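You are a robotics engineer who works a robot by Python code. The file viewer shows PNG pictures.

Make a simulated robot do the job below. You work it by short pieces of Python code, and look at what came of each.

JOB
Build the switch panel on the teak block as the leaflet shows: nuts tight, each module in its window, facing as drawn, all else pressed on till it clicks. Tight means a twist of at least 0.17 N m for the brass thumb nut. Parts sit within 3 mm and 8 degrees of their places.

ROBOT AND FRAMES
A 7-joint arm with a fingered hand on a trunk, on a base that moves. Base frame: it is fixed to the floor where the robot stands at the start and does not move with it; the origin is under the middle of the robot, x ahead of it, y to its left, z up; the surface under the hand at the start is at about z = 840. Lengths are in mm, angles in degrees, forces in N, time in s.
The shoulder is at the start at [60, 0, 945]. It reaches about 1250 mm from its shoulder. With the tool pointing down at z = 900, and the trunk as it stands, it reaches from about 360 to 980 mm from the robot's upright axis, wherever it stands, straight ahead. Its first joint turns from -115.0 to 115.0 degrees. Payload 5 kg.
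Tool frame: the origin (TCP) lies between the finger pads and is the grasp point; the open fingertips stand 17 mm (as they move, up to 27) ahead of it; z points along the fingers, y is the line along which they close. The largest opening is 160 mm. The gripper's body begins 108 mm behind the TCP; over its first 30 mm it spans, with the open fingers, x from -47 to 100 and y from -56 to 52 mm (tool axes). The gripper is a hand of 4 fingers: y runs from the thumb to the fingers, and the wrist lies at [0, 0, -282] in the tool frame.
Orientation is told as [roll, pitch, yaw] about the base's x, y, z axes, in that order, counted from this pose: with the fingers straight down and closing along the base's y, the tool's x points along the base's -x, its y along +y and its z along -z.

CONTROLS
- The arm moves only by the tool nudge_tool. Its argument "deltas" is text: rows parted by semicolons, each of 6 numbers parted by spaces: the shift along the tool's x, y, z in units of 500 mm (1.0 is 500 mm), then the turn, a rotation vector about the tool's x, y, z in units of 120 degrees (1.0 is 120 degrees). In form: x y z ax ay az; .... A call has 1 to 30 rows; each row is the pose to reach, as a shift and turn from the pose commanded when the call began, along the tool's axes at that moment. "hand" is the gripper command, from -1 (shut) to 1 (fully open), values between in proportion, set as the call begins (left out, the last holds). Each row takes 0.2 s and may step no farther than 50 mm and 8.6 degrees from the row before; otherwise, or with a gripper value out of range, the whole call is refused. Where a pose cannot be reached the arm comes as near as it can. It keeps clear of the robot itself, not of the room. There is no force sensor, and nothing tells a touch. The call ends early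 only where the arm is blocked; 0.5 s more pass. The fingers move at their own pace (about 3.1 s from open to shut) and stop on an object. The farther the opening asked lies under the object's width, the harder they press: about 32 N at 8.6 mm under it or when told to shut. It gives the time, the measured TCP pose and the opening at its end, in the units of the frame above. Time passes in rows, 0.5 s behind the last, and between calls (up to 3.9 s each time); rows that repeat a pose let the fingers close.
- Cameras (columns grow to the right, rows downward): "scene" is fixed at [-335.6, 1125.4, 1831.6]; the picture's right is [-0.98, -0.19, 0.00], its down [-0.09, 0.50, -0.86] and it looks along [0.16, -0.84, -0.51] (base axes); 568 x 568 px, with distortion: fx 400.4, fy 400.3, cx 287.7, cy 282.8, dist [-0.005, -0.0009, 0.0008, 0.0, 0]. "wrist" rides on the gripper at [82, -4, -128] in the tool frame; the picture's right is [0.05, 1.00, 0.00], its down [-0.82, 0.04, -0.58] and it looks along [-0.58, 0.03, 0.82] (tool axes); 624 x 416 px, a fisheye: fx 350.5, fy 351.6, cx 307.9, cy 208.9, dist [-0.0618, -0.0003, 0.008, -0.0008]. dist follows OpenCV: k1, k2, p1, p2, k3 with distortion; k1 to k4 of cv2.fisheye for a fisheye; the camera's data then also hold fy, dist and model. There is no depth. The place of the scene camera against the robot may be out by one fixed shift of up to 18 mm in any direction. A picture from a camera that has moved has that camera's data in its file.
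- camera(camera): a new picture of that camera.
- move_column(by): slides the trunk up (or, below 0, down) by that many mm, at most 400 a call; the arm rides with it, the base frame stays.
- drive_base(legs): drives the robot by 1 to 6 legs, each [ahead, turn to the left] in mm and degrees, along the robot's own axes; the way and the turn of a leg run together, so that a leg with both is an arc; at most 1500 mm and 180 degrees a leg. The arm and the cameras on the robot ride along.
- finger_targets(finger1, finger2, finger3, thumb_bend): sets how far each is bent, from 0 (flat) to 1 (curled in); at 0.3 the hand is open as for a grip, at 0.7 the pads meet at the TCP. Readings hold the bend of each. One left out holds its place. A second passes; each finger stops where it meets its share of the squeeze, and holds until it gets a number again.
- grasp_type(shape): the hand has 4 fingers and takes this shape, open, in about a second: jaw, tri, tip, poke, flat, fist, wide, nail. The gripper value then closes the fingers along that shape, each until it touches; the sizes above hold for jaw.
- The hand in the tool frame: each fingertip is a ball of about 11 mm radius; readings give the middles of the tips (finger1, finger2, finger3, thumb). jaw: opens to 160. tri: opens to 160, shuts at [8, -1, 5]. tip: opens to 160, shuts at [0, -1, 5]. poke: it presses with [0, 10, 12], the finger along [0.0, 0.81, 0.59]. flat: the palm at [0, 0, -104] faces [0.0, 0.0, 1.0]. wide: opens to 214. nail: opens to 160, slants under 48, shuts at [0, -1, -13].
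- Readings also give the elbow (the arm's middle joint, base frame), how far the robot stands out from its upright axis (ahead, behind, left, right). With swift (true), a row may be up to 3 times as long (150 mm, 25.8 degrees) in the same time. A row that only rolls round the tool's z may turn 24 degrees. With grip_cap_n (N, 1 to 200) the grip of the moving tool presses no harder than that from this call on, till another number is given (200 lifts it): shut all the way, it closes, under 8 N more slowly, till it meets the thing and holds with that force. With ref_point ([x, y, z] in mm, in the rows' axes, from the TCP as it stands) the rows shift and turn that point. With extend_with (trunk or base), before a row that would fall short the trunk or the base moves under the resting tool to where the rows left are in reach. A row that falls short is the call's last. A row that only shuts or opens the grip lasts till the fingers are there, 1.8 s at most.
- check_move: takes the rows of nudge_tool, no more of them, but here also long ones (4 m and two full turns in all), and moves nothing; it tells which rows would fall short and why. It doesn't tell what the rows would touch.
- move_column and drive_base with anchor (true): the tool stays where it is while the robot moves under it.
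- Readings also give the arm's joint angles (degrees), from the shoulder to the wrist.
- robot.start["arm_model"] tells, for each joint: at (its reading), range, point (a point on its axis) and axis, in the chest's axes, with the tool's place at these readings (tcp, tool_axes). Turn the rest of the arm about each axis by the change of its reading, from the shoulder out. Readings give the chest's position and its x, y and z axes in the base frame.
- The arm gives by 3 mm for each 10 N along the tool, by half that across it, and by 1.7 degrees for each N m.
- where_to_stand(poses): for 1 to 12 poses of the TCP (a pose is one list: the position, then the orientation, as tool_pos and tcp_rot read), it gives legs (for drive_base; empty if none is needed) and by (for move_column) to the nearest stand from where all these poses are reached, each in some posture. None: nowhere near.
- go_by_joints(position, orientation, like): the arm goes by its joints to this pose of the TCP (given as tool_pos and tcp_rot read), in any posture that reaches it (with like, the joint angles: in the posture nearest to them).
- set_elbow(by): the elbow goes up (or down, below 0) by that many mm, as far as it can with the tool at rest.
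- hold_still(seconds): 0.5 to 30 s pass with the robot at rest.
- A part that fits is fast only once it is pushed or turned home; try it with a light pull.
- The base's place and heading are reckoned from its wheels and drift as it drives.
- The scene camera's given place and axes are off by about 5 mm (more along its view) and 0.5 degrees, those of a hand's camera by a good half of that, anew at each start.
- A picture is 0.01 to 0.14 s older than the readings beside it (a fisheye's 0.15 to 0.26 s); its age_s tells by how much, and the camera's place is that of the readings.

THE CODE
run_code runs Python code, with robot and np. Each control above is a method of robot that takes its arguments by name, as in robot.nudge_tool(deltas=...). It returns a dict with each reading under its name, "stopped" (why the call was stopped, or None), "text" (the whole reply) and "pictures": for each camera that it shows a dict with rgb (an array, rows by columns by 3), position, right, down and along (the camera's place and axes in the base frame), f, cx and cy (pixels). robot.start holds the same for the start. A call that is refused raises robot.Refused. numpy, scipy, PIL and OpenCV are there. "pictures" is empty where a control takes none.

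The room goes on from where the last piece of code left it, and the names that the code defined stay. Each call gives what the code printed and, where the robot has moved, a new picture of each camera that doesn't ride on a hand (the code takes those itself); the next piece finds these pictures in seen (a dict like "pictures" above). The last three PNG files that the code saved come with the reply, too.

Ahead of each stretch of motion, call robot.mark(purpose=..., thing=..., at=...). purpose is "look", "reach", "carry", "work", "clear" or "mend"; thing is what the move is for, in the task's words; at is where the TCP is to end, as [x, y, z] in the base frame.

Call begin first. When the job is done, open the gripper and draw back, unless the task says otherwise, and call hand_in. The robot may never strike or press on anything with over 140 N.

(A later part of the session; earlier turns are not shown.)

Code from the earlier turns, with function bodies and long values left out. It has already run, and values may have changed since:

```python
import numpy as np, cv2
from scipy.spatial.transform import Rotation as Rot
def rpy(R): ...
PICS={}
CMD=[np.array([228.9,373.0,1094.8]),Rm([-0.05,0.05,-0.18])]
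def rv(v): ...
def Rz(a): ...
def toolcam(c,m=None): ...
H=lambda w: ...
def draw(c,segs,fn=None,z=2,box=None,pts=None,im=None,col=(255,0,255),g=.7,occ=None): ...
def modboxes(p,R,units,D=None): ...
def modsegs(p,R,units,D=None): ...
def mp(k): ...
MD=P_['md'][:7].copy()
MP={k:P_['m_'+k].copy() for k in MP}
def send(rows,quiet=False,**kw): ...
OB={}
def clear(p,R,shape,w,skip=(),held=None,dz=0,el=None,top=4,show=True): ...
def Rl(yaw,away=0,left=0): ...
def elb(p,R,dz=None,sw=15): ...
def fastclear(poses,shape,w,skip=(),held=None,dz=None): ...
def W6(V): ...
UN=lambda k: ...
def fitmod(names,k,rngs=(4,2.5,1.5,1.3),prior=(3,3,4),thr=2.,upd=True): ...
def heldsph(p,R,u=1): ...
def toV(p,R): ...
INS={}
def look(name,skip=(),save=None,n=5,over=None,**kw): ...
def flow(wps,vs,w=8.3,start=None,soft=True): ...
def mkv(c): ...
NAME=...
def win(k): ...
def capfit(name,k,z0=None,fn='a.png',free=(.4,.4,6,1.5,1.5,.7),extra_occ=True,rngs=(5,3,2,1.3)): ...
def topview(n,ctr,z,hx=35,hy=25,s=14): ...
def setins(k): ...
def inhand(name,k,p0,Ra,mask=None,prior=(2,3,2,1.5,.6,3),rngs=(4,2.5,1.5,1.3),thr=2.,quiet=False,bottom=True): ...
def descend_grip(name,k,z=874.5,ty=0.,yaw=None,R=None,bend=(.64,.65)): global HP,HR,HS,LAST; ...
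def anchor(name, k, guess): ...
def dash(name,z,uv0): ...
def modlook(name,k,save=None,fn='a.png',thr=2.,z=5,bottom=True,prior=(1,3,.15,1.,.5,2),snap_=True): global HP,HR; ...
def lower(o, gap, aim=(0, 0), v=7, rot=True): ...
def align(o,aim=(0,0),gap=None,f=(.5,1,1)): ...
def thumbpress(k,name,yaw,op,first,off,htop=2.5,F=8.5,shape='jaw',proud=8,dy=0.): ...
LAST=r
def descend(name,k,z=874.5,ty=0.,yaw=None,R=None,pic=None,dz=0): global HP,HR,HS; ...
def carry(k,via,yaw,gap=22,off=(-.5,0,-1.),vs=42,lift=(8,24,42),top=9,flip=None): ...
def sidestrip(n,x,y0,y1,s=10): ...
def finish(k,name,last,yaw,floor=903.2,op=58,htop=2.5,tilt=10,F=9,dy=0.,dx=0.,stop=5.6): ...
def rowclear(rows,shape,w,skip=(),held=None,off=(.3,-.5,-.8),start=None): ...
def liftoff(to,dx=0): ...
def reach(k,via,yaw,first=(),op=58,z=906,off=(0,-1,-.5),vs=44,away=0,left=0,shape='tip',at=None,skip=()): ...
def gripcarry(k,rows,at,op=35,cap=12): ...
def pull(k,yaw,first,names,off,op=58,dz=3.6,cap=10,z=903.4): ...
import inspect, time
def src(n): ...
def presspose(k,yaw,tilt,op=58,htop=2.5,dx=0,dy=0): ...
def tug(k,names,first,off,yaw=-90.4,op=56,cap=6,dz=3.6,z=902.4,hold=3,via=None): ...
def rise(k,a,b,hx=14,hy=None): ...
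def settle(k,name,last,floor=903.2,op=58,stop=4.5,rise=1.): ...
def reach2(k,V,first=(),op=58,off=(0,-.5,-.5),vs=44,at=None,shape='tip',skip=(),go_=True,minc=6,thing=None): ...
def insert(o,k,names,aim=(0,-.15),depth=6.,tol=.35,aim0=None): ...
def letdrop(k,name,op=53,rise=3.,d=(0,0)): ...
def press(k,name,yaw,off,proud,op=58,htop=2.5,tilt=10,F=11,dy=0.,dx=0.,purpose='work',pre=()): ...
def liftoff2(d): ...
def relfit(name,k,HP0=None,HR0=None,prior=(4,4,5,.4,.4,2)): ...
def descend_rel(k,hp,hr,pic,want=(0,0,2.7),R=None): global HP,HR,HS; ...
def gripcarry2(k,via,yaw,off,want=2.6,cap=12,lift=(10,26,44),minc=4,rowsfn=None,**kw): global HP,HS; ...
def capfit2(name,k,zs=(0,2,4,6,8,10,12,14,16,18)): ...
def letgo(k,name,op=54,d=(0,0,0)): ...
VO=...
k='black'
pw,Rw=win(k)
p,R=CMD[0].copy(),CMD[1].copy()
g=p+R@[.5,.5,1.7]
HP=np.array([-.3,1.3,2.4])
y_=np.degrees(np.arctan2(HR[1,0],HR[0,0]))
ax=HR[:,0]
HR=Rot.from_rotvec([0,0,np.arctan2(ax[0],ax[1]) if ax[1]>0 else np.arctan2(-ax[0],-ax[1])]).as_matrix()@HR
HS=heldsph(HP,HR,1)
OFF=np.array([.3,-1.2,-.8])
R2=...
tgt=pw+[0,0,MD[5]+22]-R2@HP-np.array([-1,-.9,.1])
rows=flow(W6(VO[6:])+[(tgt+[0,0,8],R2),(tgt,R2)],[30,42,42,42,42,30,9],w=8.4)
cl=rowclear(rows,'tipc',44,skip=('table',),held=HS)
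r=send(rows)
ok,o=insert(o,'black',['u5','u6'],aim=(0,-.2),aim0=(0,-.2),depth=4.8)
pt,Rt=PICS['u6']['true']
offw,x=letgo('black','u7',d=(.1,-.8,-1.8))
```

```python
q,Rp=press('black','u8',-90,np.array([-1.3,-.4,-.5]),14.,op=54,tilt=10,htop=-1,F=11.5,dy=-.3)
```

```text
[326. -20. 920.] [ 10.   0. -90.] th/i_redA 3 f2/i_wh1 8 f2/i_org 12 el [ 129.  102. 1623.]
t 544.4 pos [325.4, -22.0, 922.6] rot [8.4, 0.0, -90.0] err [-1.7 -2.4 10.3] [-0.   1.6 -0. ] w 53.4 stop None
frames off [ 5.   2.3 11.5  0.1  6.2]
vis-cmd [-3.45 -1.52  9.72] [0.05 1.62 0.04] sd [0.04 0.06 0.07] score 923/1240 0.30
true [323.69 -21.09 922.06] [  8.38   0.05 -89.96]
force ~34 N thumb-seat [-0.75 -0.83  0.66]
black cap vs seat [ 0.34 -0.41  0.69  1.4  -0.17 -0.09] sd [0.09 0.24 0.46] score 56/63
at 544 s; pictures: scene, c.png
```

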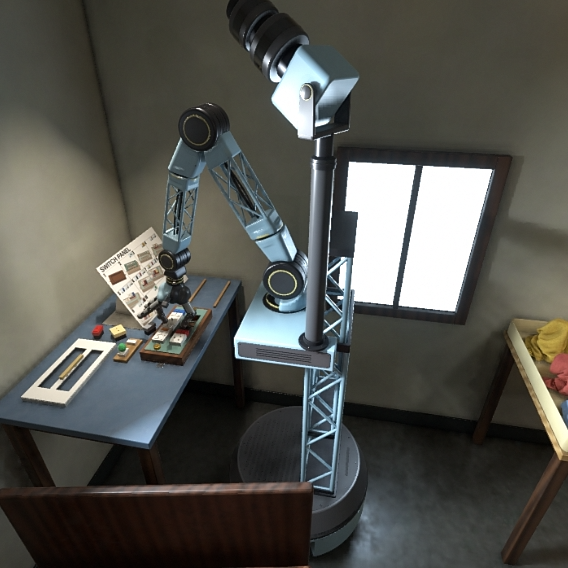

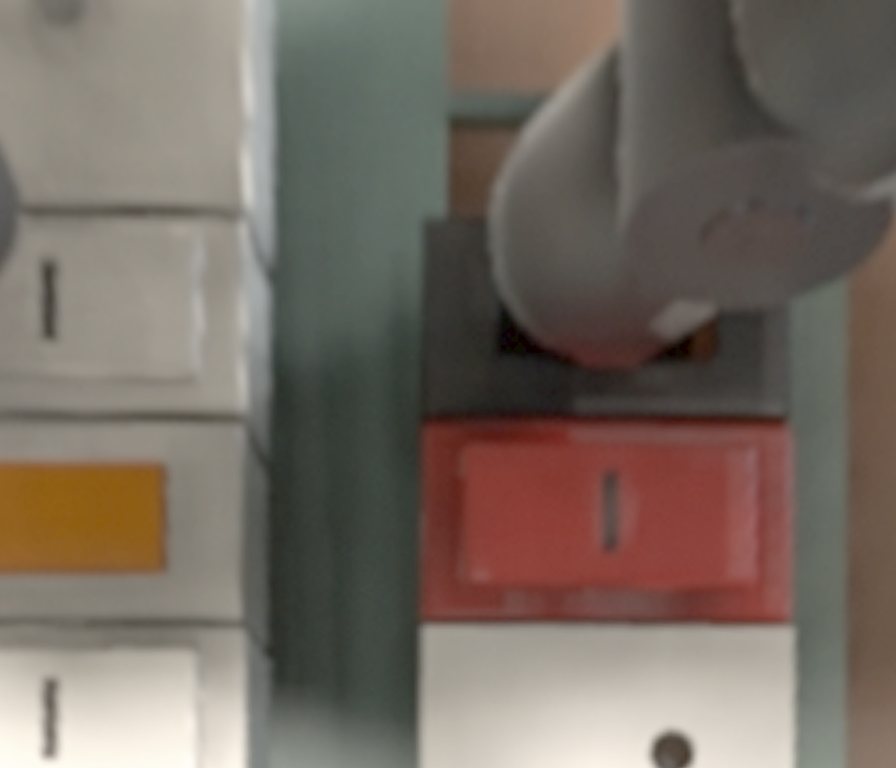

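```python
def Rt_(yaw,tilt,away=0):  # tilt>0 raises the finger side
    return Rl(yaw,away)@rv([-tilt,0,0]) if (Rl(yaw,away)@rv([-tilt,0,0])@[0,1,0])[2]>=-1e-9 or tilt<0 else Rl(yaw,away)@rv([tilt,0,0])
print(Rt_(0,5)@[0,1,0],Rt_(0,-5)@[0,1,0])
def pickcl(k,yaw,tilt,away=0):
    R=Rt_(yaw,tilt,away); p=np.r_[MP[k][:2],876.3-.3*abs(tilt)]
    a=clear(p,R,'tip',58,skip=('table',k),el=elb(p,R,sw=0),show=False); b=clear(p,R,'tipc',44,skip=('table',k),el=elb(p,R,sw=0),show=False); c=clear(p+[0,0,30],R,'tip',58,skip=('table',k),el=elb(p,R,sw=0),show=False)
    f=lambda o:' '.join('%s/%s %.0f'%(a,b,d) for d,a,b in o[:2]); print(k,yaw,tilt,away,'| open',f(a),'| shut',f(b),'| above',f(c))
for yaw in(-27,-19,-10):
    for t in(0,5,8): pickcl('grey',yaw,t)
for yaw in(9,0):
    for t in(-4,0,4,8): pickcl('redB',yaw,t)
for yaw in(-38.8,-30,-25,51.2,45):
    for t in(-10,-5,0,5): pickcl('yel',yaw,t)
```

```text
[0.   1.   0.09] [ 0.    1.   -0.09]
grey -27 0 0 | open f1/lamp 6 th/block 12 | shut f1/fuse -7 f3/yel 5 | above f1/lamp 16 th/block 19
grey -27 5 0 | open f1/lamp 8 th/block 11 | shut f1/fuse -0 f3/yel 6 | above th/block 17 f1/lamp 24
grey -27 8 0 | open f1/lamp 10 th/block 10 | shut f1/fuse 4 f3/yel 6 | above th/block 16 f1/lamp 29
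grey -19 0 0 | open f1/lamp 3 th/block 18 | shut f1/fuse -7 f1/holder 8 | above f1/lamp 14 th/block 24
grey -19 5 0 | open f1/lamp 5 th/block 17 | shut f1/fuse -0 f3/fuse 14 | above th/block 22 f1/lamp 23
grey -19 8 0 | open f1/lamp 7 th/block 16 | shut f1/fuse 4 f3/fuse 16 | above th/block 21 f1/lamp 28
grey -10 0 0 | open f1/lamp 10 f3/lamp 16 | shut f3/fuse -3 f1/fuse 7 | above f1/lamp 18 f3/lamp 23
grey -10 5 0 | open f1/lamp 11 f3/lamp 17 | shut f3/fuse 2 f1/fuse 9 | above f1/lamp 26 th/block 28
grey -10 8 0 | open f1/lamp 13 f3/lamp 19 | shut f3/fuse 6 f1/fuse 12 | above th/block 27 f1/lamp 31
redB 9 -4 0 | open f2/cover 1 f1/bar 12 | shut f1/cover -4 f3/cover -4 | above palm/leaf 22 f2/cover 29
redB 9 0 0 | open f2/cover 4 f1/bar 18 | shut f1/cover 4 f3/cover 4 | above palm/leaf 13 f2/cover 32
redB 9 4 0 | open f2/cover 5 wrist/leaf 15 | shut f2/cover 9 f1/cover 10 | above palm/leaf 6 f2/cover 34
redB 9 8 0 | open palm/leaf 1 wrist/leaf 2 | shut palm/leaf 1 wrist/leaf 2 | above palm/leaf 1 cam/leaf 28
redB 0 -4 0 | open f2/cover 1 f1/bar 1 | shut f1/cover -4 f3/cover -4 | above palm/leaf 26 f1/bar 29
redB 0 0 0 | open f2/cover 4 f1/bar 10 | shut f1/cover 4 f3/cover 4 | above palm/leaf 16 f2/cover 32
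redB 0 4 0 | open f2/cover 5 palm/leaf 13 | shut f2/cover 8 f1/cover 10 | above palm/leaf 6 f2/cover 34
redB 0 8 0 | open palm/leaf -1 wrist/leaf 0 | shut palm/leaf -1 wrist/leaf 0 | above palm/leaf -2 wrist/leaf 30
yel -38.8 -10 0 | open f1/cover -1 f3/cover -1 | shut f1/cover -15 f3/cover -8 | above th/leaf 8 palm/leaf 12
yel -38.8 -5 0 | open th/leaf -1 palm/leaf 2 | shut f1/cover -6 f3/cover -5 | above th/leaf 5 palm/leaf 7
yel -38.8 0 0 | open palm/leaf -5 th/leaf -4 | shut palm/leaf -5 th/leaf -2 | above th/leaf 3 palm/leaf 5
yel -38.8 5 0 | open palm/leaf -9 th/leaf -8 | shut palm/leaf -9 th/leaf -5 | above th/leaf 1 palm/leaf 5
yel -30 -10 0 | open th/leaf -5 f1/cover -1 | shut f1/cover -15 f3/cover -15 | above th/leaf 2 palm/leaf 14
yel -30 -5 0 | open th/leaf -9 palm/leaf 3 | shut th/leaf -7 f1/cover -6 | above th/leaf -1 palm/leaf 6
yel -30 0 0 | open th/leaf -11 palm/leaf -6 | shut th/leaf -11 palm/leaf -6 | above th/leaf -4 palm/leaf 1
yel -30 5 0 | open palm/leaf -14 th/leaf -14 | shut palm/leaf -14 th/leaf -13 | above th/leaf -8 palm/leaf -2
yel -25 -10 0 | open th/leaf -7 f1/cover -1 | shut f1/cover -15 f3/cover -15 | above th/leaf -2 palm/leaf 15
yel -25 -5 0 | open th/leaf -12 palm/leaf 4 | shut th/leaf -10 f1/cover -6 | above th/leaf -5 palm/leaf 7
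yel -25 0 0 | open th/leaf -15 palm/leaf -6 | shut th/leaf -15 palm/leaf -6 | above th/leaf -8 palm/leaf -0
yel -25 5 0 | open th/leaf -16 palm/leaf -16 | shut palm/leaf -16 th/leaf -15 | above th/leaf -11 palm/leaf -5
yel 51.2 -10 0 | open f3/lamp -22 f1/fuse -1 | shut f1/holder -12 f3/holder -8 | above f3/lamp -15 f1/fuse 20
yel 51.2 -5 0 | open f3/lamp -22 palm/leaf 2 | shut f1/fuse -8 f1/holder -2 | above f3/lamp -3 palm/leaf 11
yel 51.2 0 0 | open f3/lamp -21 palm/leaf -6 | shut palm/leaf -6 f1/fuse -6 | above palm/leaf 0 f3/lamp 9
yel 51.2 5 0 | open palm/leaf -14 f3/lamp -11 | shut palm/leaf -14 f1/fuse 0 | above palm/leaf -11 th/leaf 18
yel 45 -10 0 | open f3/lamp -10 f1/fuse 0 | shut f1/fuse -16 f1/holder -12 | above f3/lamp -10 f1/lamp 14
yel 45 -5 0 | open f3/lamp -11 palm/leaf 4 | shut f1/fuse -17 f1/holder -2 | above f3/lamp -3 palm/leaf 13
yel 45 0 0 | open f3/lamp -10 palm/leaf -6 | shut f1/fuse -7 palm/leaf -6 | above palm/leaf 3 f3/lamp 9
yel 45 5 0 | open palm/leaf -15 f3/lamp -9 | shut palm/leaf -15 f1/fuse -0 | above palm/leaf -9 th/leaf 14
at 544 s; pictures: none, as the robot has not moved
```

```python
_elb0=elb
def elb(p,R,dz=None,sw=0): return _elb0(p,R,dz,sw)
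def search(k,bases,dys,tilts,leans,extra=()):
    pm,Rmod=mp(k); pw,Rw=win(k); out=[]
    for b in bases:
        for dy in dys:
            for t in tilts:
                for l in leans:
                    R=Rt_(b+dy,t)@rv([0,l,0]); c0=pm-[0,0,3.+.55*abs(t)]; p=c0-R@[0,-1,5]
                    a=fastclear([(p,R),(p+[0,0,15],R),(p+[0,0,30],R)],'tip',58,skip=(k,)).min(); s=fastclear([(p,R)],'tipc',44,skip=(k,)).min()
                    best=None
                    for f in(0,180):
                        T=Rz(f)@Rw@Rmod.T; R2=T@R; p2=pw+[0,0,14]+T@(p-pm); v=min(fastclear([(p2,R2)],'tipc',44,skip=(k,)).min(),fastclear([(p2,R2)],'tip',52,skip=(k,)).min())
                        if best is None or v>best[0]: best=(v,round(toV(p2,R2)[3]))
                    out.append((round(min(a,s+2,best[0]+3),1),b+dy,t,l,round(a,1),round(s,1),round(best[0],1),best[1]))
    out.sort(reverse=True); return out
gy=OB.pop('grey'); rb=OB.pop('redB')
t0=time.time()
for b in(-38.8,51.2,141.2,231.2):
    o=search('yel',[b],(-10,0,10),(-10,-5,0,5,10,16),(-30,-20,-12,-6,0,6,12,20,30))
    for x in o[:5]: print(x)
    print()
OB['grey']=gy; OB['redB']=rb; print(time.time()-t0)
```

```text
(np.float64(2.9), -48.8, 10, -20, np.float64(6.1), np.float64(4.9), np.float64(-0.1), -103)
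(np.float64(2.8), -48.8, 10, -12, np.float64(6.1), np.float64(7.3), np.float64(-0.2), -102)
(np.float64(2.7), -48.8, 10, -6, np.float64(4.3), np.float64(5.4), np.float64(-0.3), -101)
(np.float64(2.3), -38.8, 10, -20, np.float64(3.3), np.float64(4.9), np.float64(-0.7), -94)
(np.float64(2.3), -48.8, 5, -6, np.float64(7.4), np.float64(6.2), np.float64(-0.7), -101)

(np.float64(2.3), 41.2, 10, 20, np.float64(2.3), np.float64(7.3), np.float64(0.9), 169)
(np.float64(2.2), 41.2, 10, 30, np.float64(2.2), np.float64(7.3), np.float64(0.9), 169)
(np.float64(1.1), 41.2, 5, 30, np.float64(1.1), np.float64(4.5), np.float64(6.9), 168)
(np.float64(0.9), 41.2, 5, 20, np.float64(0.9), np.float64(7.8), np.float64(6.9), 169)
(np.float64(0.1), 41.2, 5, 12, np.float64(0.1), np.float64(4.1), np.float64(6.9), 170)

(np.float64(-5.9), 131.2, 16, 30, np.float64(-1.3), np.float64(-7.9), np.float64(-6.2), -91)
(np.float64(-6.5), 131.2, 10, 30, np.float64(6.1), np.float64(-8.5), np.float64(-0.3), -94)
(np.float64(-7.6), 131.2, 5, 30, np.float64(12.4), np.float64(-9.6), np.float64(-0.7), -97)
(np.float64(-8.2), 151.2, 10, -30, np.float64(-8.2), np.float64(-8.3), np.float64(-3.9), -86)
(np.float64(-8.6), 131.2, 16, 20, np.float64(-1.4), np.float64(-10.6), np.float64(-6.3), -95)

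(np.float64(10.9), 231.2, 0, -20, np.float64(18.3), np.float64(10.4), np.float64(7.9), 180)
(np.float64(10.6), 231.2, 0, -12, np.float64(12.6), np.float64(14.4), np.float64(7.6), 180)
(np.float64(9.9), 231.2, 5, -12, np.float64(12.1), np.float64(13.0), np.float64(6.9), 180)
(np.float64(9.9), 231.2, 5, -20, np.float64(12.4), np.float64(13.0), np.float64(6.9), 180)
(np.float64(9.9), 231.2, 5, -30, np.float64(12.4), np.float64(11.4), np.float64(6.9), 180)

8.891502141952515
at 544 s; pictures: none, as the robot has not moved
```

```python
gy=OB.pop('grey'); rb=OB.pop('redB'); sv=dict(INS)
setins('grey'); setins('redB')
o=search('yel',[-38.8],(-8,-12,-16,-20),(0,3,5,7,10),(-20,-14,-10,-6,0))
for x in sorted(o,key=lambda x:-min(x[4],x[5]+2,x[6]+10))[:14]: print([float(v) for v in x])
o=search('yel',[231.2],(-8,0,8),(-5,0,5),(-20,-12,-6))
for x in o[:5]: print([float(v) for v in x])
for k in('grey','redB'): INS.pop(k); OB.pop('i_'+k)
OB['grey']=gy; OB['redB']=rb
print()
for k,b in(('grey',-19),('redB',9.1)):
    o=search(k,[b],(-8,0,8),(0,3,5,8),(-6,0,6))
    for x in sorted(o,key=lambda x:-min(x[4],x[5]+2,x[6]+10))[:6]: print(k,[float(v) for v in x])
```

```text
[3.8, -58.8, 7.0, -6.0, 9.8, 8.5, 0.8, -111.0]
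[3.1, -54.8, 7.0, -6.0, 9.8, 8.5, 0.1, -107.0]
[3.9, -58.8, 7.0, -10.0, 9.8, 6.5, 0.9, -111.0]
[3.2, -54.8, 7.0, -10.0, 9.8, 6.5, 0.2, -107.0]
[2.7, -50.8, 7.0, -10.0, 9.8, 6.5, -0.3, -103.0]
[2.6, -50.8, 7.0, -6.0, 8.3, 8.5, -0.4, -103.0]
[3.7, -58.8, 5.0, -6.0, 12.4, 6.2, 0.7, -111.0]
[3.0, -54.8, 5.0, -6.0, 12.4, 6.2, -0.0, -107.0]
[2.5, -50.8, 5.0, -6.0, 9.2, 6.2, -0.5, -103.0]
[2.3, -46.8, 7.0, -10.0, 7.0, 6.5, -0.7, -99.0]
[3.9, -58.8, 7.0, -14.0, 9.8, 4.4, 0.9, -111.0]
[3.2, -54.8, 7.0, -14.0, 9.8, 4.4, 0.2, -108.0]
[2.7, -50.8, 7.0, -14.0, 9.8, 4.4, -0.3, -104.0]
[2.3, -46.8, 7.0, -14.0, 9.3, 4.4, -0.7, -100.0]
[-1.8, 239.2, -5.0, -6.0, 1.8, 3.8, -4.8, -172.0]
[-1.8, 239.2, -5.0, -12.0, 12.0, 3.3, -4.8, -172.0]
[-1.8, 239.2, -5.0, -20.0, 12.1, -0.8, -4.8, -172.0]
[-1.8, 231.2, -5.0, -12.0, 8.9, 3.3, -4.8, -180.0]
[-1.8, 231.2, -5.0, -20.0, 12.1, -0.8, -4.8, -180.0]

grey [4.0, -11.0, 8.0, -6.0, 8.6, 6.8, 1.0, -83.0]
grey [3.8, -19.0, 8.0, 6.0, 8.0, 4.5, 0.8, -89.0]
grey [4.0, -11.0, 8.0, 0.0, 8.6, 4.4, 1.0, -82.0]
grey [3.3, -27.0, 8.0, 6.0, 8.6, 4.4, 0.3, -98.0]
grey [2.6, -11.0, 5.0, -6.0, 10.0, 4.1, -0.4, -83.0]
grey [0.3, -11.0, 3.0, -6.0, 9.3, 2.3, -2.7, -83.0]
redB [4.1, 17.1, 8.0, 6.0, 4.5, 8.0, 1.1, -82.0]
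redB [3.8, 17.1, 5.0, 6.0, 4.1, 6.2, 0.8, -82.0]
redB [3.7, 17.1, 5.0, 0.0, 4.0, 7.9, 0.7, -82.0]
redB [3.8, 9.1, 8.0, 6.0, 3.9, 7.3, 0.8, -90.0]
redB [3.6, 17.1, 3.0, 6.0, 3.8, 4.0, 0.6, -82.0]
redB [3.4, 17.1, 3.0, 0.0, 3.8, 7.1, 0.4, -82.0]
at 544 s; pictures: none, as the robot has not moved
```

```python
def pickpose(k,yaw,t,l=0):
    pm,Rmod=mp(k); R=Rt_(yaw,t)@rv([0,l,0]); c0=pm-[0,0,2.6+.5*abs(t)]; p=c0-R@[0,.6,5]; return p,R,R.T@(pm-p)
def reach3(k,W,first=(),op=58,off=(0,-.5,-.5),vs=44,at=None,shape='tip',skip=(),go_=True,minc=6,thing=None):
    rows=list(first); st=rows[-1] if rows else (CMD[0],CMD[1])
    rows+=flow([(np.array(p,float)-np.array(off),R) for p,R in W],vs,w=8.4,start=st); cl=rowclear(rows[len(first):],shape,op,start=st,skip=skip,off=off)
    if not go_: return rows
    assert cl>minc
    robot.mark(purpose='reach',thing=thing or NAME[k],at=at or [round(float(MP[k][0])),round(float(MP[k][1])),874])
    return send(rows,hand=H(op))
pg,Rg,want=pickpose('grey',-15,7); print(pg,want)
first=liftoff2([1,-.1])
W=[((385,-30,948),Rt_(-58,8)),((435,-38,928),Rt_(-25,7)),(pg+[0,0,33],Rg)]
r=reach3('grey',W,first,off=(0,-1,-.5))
c=look('v1',skip=('grey',),save='a.png'); fitmod(['v1'],'grey')
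hp,hr,_=relfit('v1','grey'); draw(toolcam(PICS['v1']),modsegs(hp,hr,1),'b.png',z=6,box=(480,380,780,640),occ=modboxes(hp,hr,1),g=.5)
```

```text
[448.01 -40.4  872.46] [ 0.    1.34 -1.05]
rows 11 least clearance 11.7 ('th', 'shaft') at [396. -32. 943.]
t 547.6 pos [448.0, -40.7, 904.5] rot [7.3, 0.3, -15.1] err [-0.  -1.3 -1.5] [ 0.4  0.2 -0.1] w 57.9 stop None
frames off [1.3 0.7 0.3 1.3 6.1]
Traceback (most recent call last):
  File "code75", line 9, in locate
    o=gnfit(lambda x:(cal(c,x),P,T),np.r_[st,0,0,yw],prior,(4,2.5,1.5,1.3))
  File "code69", line 15, in gnfit
    c,P,T=fun(x); e,n,ok=search(c,P,T,rng,thr); e=e[ok];n=n[ok]
                         ~~~~~~^^^^^^^^^^^^^^^
  File "code236", line 4, in search
    pm,Rmod=mp(k); pw,Rw=win(k); out=[]
            ~~^^^
  File "code42", line 5, in mp
    def mp(k): return np.array([MP[k][0],MP[k][1],MZ]),Rz(MP[k][2])
                                ~~^^^
TypeError: unhashable type: 'dict'
at 548 s; pictures: scene, a.png
```

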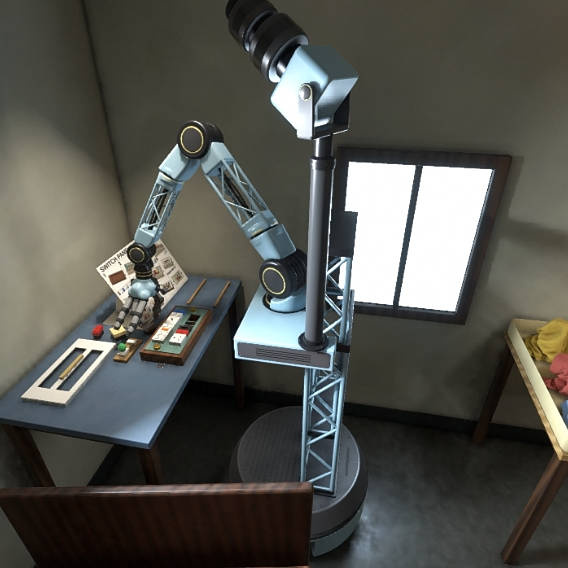

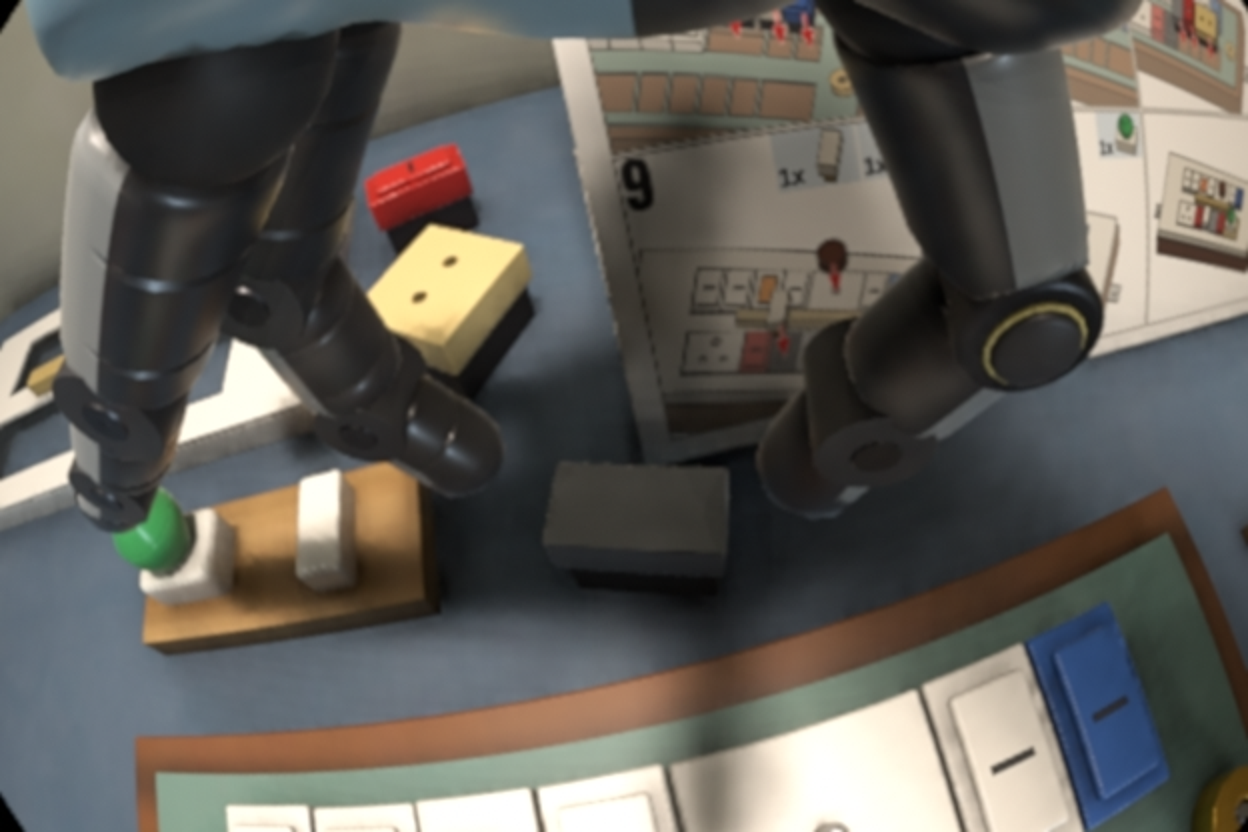

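```python
import linecache, ast
psearch=search
DEFS={}
for fn,v in linecache.cache.items():
    if fn.startswith('code') and len(v)>2:
        s=''.join(v[2])
        try: t=ast.parse(s)
        except Exception: continue
        for n in t.body:
            if isinstance(n,ast.FunctionDef): DEFS.setdefault(n.name,[]).append((int(fn[4:]),ast.get_source_segment(s,n)))
for n,v in DEFS.items(): v.sort()
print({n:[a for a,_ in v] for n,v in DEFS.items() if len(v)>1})
old=[s for a,s in DEFS['search'] if a<200][-1]; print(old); exec(old)
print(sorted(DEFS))
```

```text
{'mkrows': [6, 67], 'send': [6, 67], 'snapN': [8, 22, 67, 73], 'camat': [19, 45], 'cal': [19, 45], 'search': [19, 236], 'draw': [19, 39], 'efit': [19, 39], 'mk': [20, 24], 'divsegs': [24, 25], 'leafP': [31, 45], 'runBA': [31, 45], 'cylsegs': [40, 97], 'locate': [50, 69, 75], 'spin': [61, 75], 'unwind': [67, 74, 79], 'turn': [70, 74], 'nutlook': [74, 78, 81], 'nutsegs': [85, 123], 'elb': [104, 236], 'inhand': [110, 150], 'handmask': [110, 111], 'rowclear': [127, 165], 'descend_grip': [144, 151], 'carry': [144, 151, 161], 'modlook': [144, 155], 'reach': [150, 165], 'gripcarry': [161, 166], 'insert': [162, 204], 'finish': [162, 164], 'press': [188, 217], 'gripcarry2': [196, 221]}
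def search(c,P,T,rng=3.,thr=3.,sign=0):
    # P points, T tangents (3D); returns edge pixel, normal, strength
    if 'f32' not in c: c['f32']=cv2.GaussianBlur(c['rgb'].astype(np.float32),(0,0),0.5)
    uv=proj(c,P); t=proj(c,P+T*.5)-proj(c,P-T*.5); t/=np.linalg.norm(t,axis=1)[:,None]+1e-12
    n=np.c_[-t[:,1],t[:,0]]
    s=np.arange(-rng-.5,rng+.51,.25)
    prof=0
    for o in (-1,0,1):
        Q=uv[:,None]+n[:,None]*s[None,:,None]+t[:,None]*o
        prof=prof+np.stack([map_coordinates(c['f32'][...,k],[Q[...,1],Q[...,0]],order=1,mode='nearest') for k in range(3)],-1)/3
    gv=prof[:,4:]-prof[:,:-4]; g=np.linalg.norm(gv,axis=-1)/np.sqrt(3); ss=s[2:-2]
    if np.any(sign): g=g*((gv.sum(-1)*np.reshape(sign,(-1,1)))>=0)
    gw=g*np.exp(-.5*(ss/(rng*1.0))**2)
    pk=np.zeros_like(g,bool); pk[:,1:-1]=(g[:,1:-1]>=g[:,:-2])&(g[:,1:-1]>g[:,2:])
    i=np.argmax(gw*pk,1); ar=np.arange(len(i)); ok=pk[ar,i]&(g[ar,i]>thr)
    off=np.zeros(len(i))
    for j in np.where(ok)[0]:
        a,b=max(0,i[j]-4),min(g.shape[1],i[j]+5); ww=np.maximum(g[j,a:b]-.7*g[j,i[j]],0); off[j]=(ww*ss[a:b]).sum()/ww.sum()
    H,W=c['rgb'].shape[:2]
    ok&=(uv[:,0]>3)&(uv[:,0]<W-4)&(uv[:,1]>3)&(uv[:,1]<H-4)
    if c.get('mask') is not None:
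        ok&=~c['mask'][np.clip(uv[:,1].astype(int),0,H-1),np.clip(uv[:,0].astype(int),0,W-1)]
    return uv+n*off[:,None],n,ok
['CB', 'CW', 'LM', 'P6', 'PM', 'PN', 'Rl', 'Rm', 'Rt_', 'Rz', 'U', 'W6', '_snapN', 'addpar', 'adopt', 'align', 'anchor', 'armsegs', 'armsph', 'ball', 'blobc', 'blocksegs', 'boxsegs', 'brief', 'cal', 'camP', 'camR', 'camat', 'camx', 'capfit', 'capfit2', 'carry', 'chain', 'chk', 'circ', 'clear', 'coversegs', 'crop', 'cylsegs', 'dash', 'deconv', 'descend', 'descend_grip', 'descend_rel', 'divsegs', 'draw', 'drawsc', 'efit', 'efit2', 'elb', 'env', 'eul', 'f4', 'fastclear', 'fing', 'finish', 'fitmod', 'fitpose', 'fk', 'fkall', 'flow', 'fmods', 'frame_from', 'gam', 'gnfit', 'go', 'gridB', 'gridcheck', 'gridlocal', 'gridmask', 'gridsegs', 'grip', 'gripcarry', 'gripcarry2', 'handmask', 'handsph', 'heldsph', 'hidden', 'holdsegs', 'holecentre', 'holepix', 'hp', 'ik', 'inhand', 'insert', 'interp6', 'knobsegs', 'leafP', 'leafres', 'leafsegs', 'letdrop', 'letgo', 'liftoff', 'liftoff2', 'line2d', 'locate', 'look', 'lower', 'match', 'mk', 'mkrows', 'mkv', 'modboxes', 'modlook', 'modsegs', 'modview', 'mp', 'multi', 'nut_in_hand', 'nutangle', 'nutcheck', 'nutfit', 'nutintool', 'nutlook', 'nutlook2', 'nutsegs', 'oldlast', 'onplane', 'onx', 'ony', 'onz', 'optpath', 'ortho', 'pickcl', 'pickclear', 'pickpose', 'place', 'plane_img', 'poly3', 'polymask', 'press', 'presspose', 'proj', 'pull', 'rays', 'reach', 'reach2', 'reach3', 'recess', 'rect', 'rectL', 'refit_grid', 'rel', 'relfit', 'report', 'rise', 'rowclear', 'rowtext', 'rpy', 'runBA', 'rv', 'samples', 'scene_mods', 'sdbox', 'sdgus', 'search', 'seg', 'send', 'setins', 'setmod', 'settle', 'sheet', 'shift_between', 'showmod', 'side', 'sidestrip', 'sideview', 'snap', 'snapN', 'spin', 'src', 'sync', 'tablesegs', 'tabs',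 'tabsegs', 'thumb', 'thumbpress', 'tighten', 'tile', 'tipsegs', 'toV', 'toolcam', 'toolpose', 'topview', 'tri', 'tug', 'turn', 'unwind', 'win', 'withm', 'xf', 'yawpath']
at 548 s; pictures: none, as the robot has not moved
```

```python
print([n for n in DEFS if not callable(globals().get(n))])
c=look('v1',skip=('grey',)); fitmod(['v1'],'grey')
hp_,hr_,_=relfit('v1','grey'); draw(toolcam(PICS['v1']),modsegs(hp_,hr_,1),'b.png',z=6,box=(480,380,780,640),occ=modboxes(hp_,hr_,1),g=.5)
pt,Rt=PICS['v1']['true']; print(pt+Rt@hp_)
pg,Rg,want=pickpose('grey',-15,7)
for sh,w in(('tip',58),('tipc',44)): clear(pg,Rg,sh,w,skip=('grey',),el=elb(pg,Rg))
```

```text
['hp']
frames off [0.4 0.5 5.4 1.4 0.4]
vis-cmd [-0.57 -2.4  -1.02] [ 0.19  0.36 -0.13] sd [0.04 0.06 0.08] score 604/758 0.21
true [447.45 -41.8  904.94] [  7.09   0.4  -15.13]
n,med|r| [(142, 0.33)]
grey [448.27 -39.13  71.27] [0.04 0.04 0.16]
in hand grey [ 0.19 -1.05 30.28] moved [ 0.5   0.04 -1.1  -0.06  0.29  0.14] sd [0.16 0.06 0.28 0.23 0.23 0.2 ] score 133/164
[447.77 -39.09 874.76]
[448. -40. 872.] [  7.   0. -15.] f1/lamp 7 th/table 10 th/block 19 f2/table 20 el [ 226.  -45. 1562.]
[448. -40. 872.] [  7.   0. -15.] f1/fuse 4 f3/fuse 9 th/table 11 f1/holder 16 el [ 226.  -45. 1562.]
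at 548 s; pictures: b.png
```

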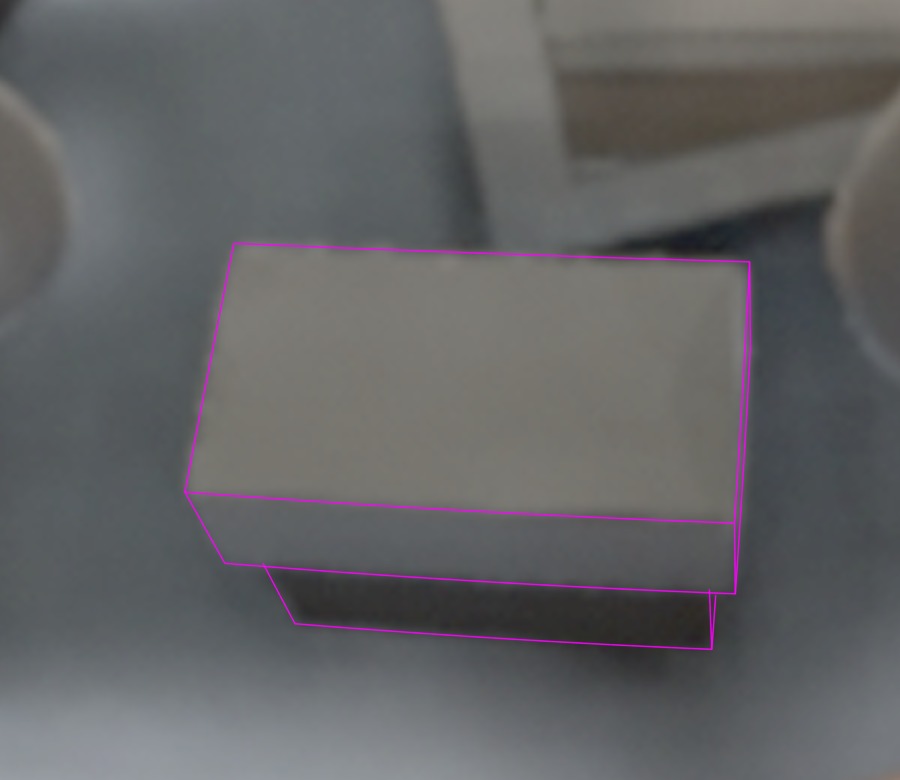

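```python
def descend2(k,pg,Rg,off,pic):
    global HP,HR,HS
    q=pg-np.array(off); p=CMD[0].copy(); mid=np.r_[q[:2],min(p[2]-4,q[2]+26)]
    r=send(flow([(mid,Rg),(q,Rg)],[14,11])); c=look(pic,skip=(k,)); pt,Rt=PICS[pic]['true']; fitmod([pic],k,prior=(1.5,1.5,2)); pm,Rmod=mp(k)
    HP,HR=Rt.T@(pm-pt),Rt.T@Rmod; HS=heldsph(HP,HR,UN(k)); print('in tool before closing',HP)
    for sh,w in(('tip',58),('tipc',44)): clear(pt,Rt,sh,w,skip=(k,),el=elb(pt,Rt))
r=descend2('grey',pg+[0,0,.4],Rg,(-.5,-1.8,-.8),'v2')
viaG=[(425,-30,940),(370,-28,955),(315,-38,953)]
rows,cl,at=carry('grey',viaG,-90,off=(-1.2,-.7,-.5),lift=(10,26,44)); print(at)
for p_,R_ in rows: clear(p_,R_,'tipc',44,skip=('table','grey'),held=HS,el=elb(p_,R_),top=2)
```

```text
t 548.9 pos [448.3, -40.4, 871.2] rot [7.3, 0.3, -15.2] err [-0.2 -1.9 -2.5] [ 0.4  0.2 -0.2] w 57.9 stop None
frames off [5.9 2.4 0.3 0.6 5.3]
vis-cmd [-0.07 -2.42 -0.68] [ 0.16  0.24 -0.33] sd [0.04 0.05 0.07] score 495/641 0.26
true [448.39 -40.91 872.98] [  7.09   0.27 -15.33]
n,med|r| [(122, 0.33)]
grey [448.29 -39.21  71.59] [0.04 0.04 0.16]
in tool before closing [ 0.55  1.69 -0.48]
[448. -41. 873.] [  7.   0. -15.] f1/lamp 8 th/table 11 th/block 19 f2/table 20 el [ 226.  -46. 1562.]
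[448. -41. 873.] [  7.   0. -15.] f1/fuse 4 f3/fuse 10 th/table 12 f1/holder 17 el [ 226.  -46. 1562.]
rows 13 least clearance 8.3 ('held', 'i_black') at [287. -46. 938.]
[287, -45, 903]
[448. -38. 884.] [  7.   0. -15.] f1/fuse 13 f3/fuse 17 el [ 218.  -43. 1569.]
[448. -38. 900.] [  7.   0. -15.] th/block 25 held/leaf 29 el [ 207.  -42. 1579.]
[448. -38. 918.] [  7.   0. -15.] held/block 30 th/block 32 el [ 195.  -40. 1589.]
[442. -36. 924.] [  7.   0. -19.] held/block 25 th/block 30 el [ 186.  -38. 1596.]
[428. -31. 937.] [  7.   0. -27.] held/block 24 th/i_dim 32 el [ 168.  -33. 1609.]
[411. -29. 944.] [  7.   0. -35.] held/i_wh1 19 held/i_dim 20 el [ 153.  -31. 1619.]
[392. -29. 949.] [  7.   0. -43.] held/i_wh1 15 held/i_dim 17 el [ 137.  -28. 1629.]
[373. -28. 954.] [  7.   0. -51.] held/shaft 18 held/i_wh1 20 el [ 122.  -26. 1638.]
[354. -31. 954.] [  7.   0. -59.] held/shaft 18 held/i_wh1 20 el [ 110.  -25. 1643.]
[335. -34. 954.] [  7.   0. -67.] held/i_wh1 19 held/shaft 22 el [ 100.  -25. 1648.]
[316. -38. 953.] [  7.   0. -75.] held/i_wh1 19 held/i_dim 21 el [  90.  -25. 1653.]
[298. -42. 950.] [  7.   0. -83.] held/i_black 18 held/i_wh1 22 el [  84.  -25. 1656.]
[287. -45. 944.] [  7.   0. -87.] held/i_black 14 held/i_wh1 27 el [  85.  -26. 1655.]
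[287. -45. 940.] [  7.   0. -87.] held/i_black 10 held/block 23 el [  90.  -27. 1653.]
[287. -45. 939.] [  7.   0. -87.] held/i_black 9 held/block 22 el [  92.  -27. 1652.]
at 549 s; pictures: scene
```

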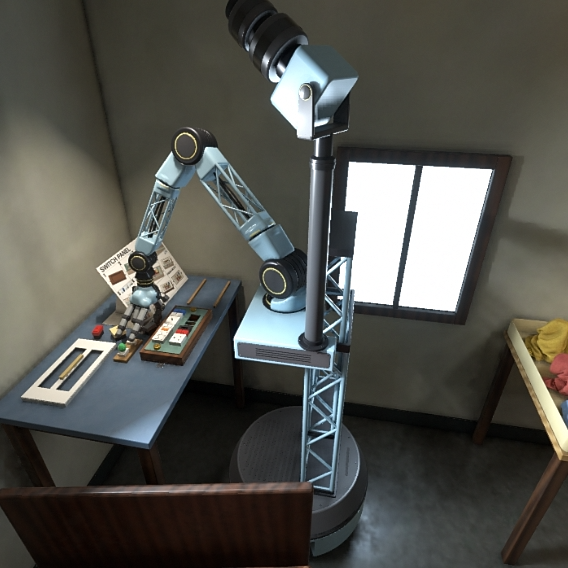

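```python
r=gripcarry('grey',rows,at)
o=modlook('v3','grey',save='b.png',prior=(1,2,1,3.,1.,3),fn='a.png')
```

```text
t 553.2 pos [287.1, -45.5, 937.6] rot [6.8, 0.2, -87.2] err [ 0.  -0.3 -1. ] [-0.1  0.3  0.1] w 41.0 stop None
[[30.4, 105.4, 0.6], [-0.4, 30.5, 6.5], [-30.4, 93.6, 4.5], [0.5, -34.0, 4.3]] [8.7, 19.2, 1.4, 145.5, 6.8, 8.6, -17.1]
frames off [2.6 2.3 5.3 0.8 0.8 5.4]
in hand grey [-0.11  1.99 -0.59] moved [-0.66  0.3  -0.1   1.65  1.16  0.94] sd [0.15 0.07 0.2  0.23 0.26 0.2 ] score 123/154
vis-cmd [-1.47  0.01  1.28] [-0.04  0.19 -0.06] sd [0.05 0.07 0.11] score 755/1014 0.31
top-win [ 0.05  0.06 43.29] bottom-win xy [-1.1   0.76] bottom over grid 23.9 angles [ 1.14  1.9  -0.85]
at 553 s; pictures: scene, b.png, a.png
```

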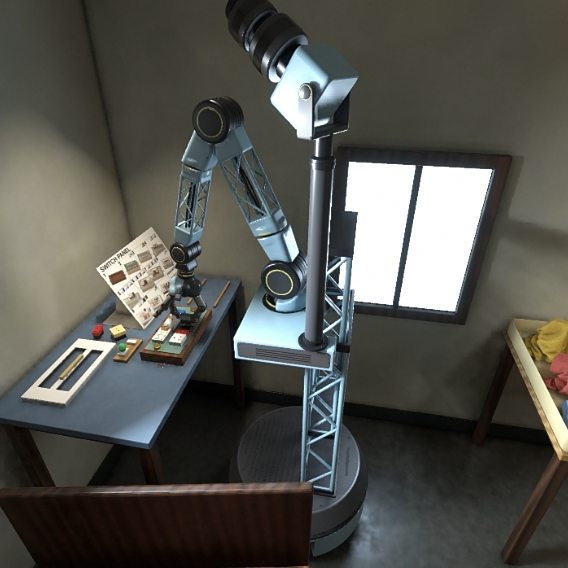

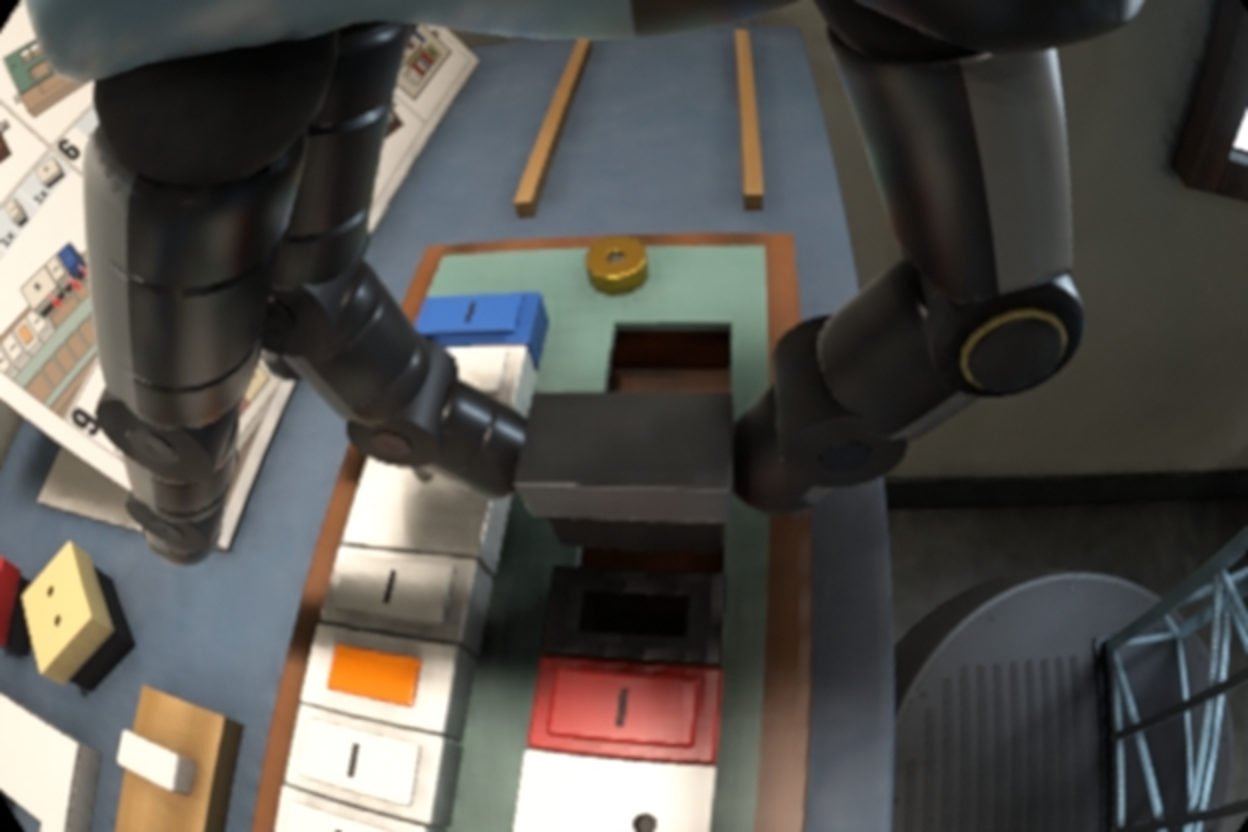

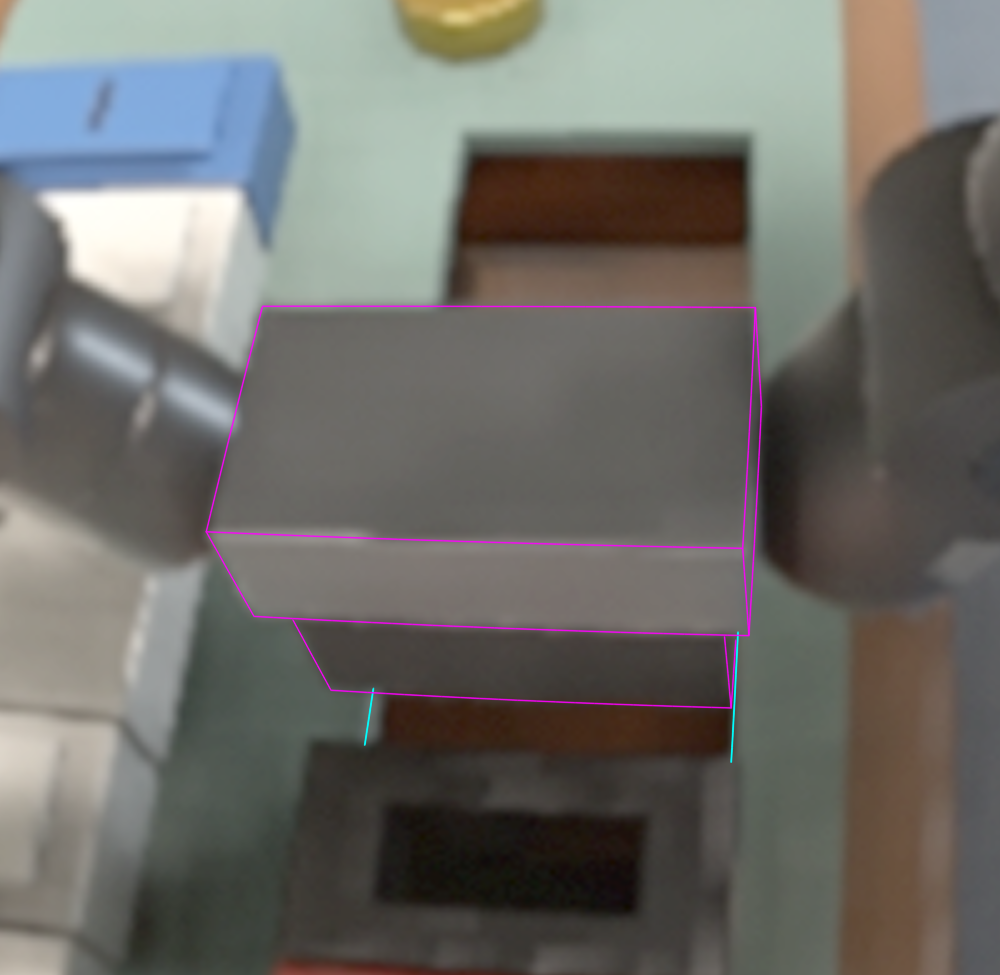

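```python
ok,o=insert(o,'grey',['v4','v5'],aim=(0,-.3),aim0=(0,-.1),depth=6.)
pt,Rt=PICS['v5']['true']; clear(pt,Rt,'tipc',44,skip=('table',),el=elb(pt,Rt),top=4); print(LAST['fingertips'])
```

```text
t 554.7 pos [286.3, -46.9, 916.8] rot [8.5, -0.4, -86.3] err [-1.1 -1.2 -0.7] [-0.  -0.1  0.1] w 41.0 stop None
frames off [4.9 0.8 3.3 1.3 0.5 0.5]
in hand grey [-0.08  1.78 -0.67] moved [ 0.03 -0.21 -0.09 -0.24 -0.01 -0.25] sd [0.1  0.08 0.12 0.36 0.29 0.26] score 82/105
vis-cmd [-1.3  -0.58 -1.37] [ 0.05 -0.09  0.06] sd [0.04 0.05 0.1 ] score 673/942 0.34
top-win [ 0.29 -1.01 19.62] bottom-win xy [ 0.26 -0.63] bottom over grid 0.2 angles [0.63 0.05 0.38]
t 555.9 pos [285.7, -45.7, 909.8] rot [8.5, -0.5, -86.8] err [-1.4 -0.3 -1.5] [-0.1 -0.1 -0.1] w 41.0 stop None
in hand grey [ 0.25  1.31 -1.3 ] moved [ 0.33 -0.47 -0.63 -2.01  0.1  -1.06] sd [0.14 0.06 0.21 0.33 0.47 0.23] score 90/122
vis-cmd [-1.44 -0.7  -1.17] [-0.   -0.16 -0.13] sd [0.04 0.05 0.09] score 661/894 0.30
top-win [-0.69 -0.51 14.13] bottom-win xy [ 0.53 -0.12] bottom over grid -5.2 angles [ 0.62 -2.01  0.97]
entered True hand went down 6.0 of 6.2 slip [ 0.33 -0.47 -0.63]
[286. -46. 910.] [  9.  -0. -87.] th/block 4 f2/i_dim 6 f2/i_black 6 th/i_black 7 el [ 124.  -31. 1636.]
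[[30.4, 105.4, 0.6], [-0.4, 30.5, 6.5], [-30.4, 93.6, 4.5], [0.5, -34.0, 4.3]]
at 556 s; pictures: scene, a.png, b.png
```

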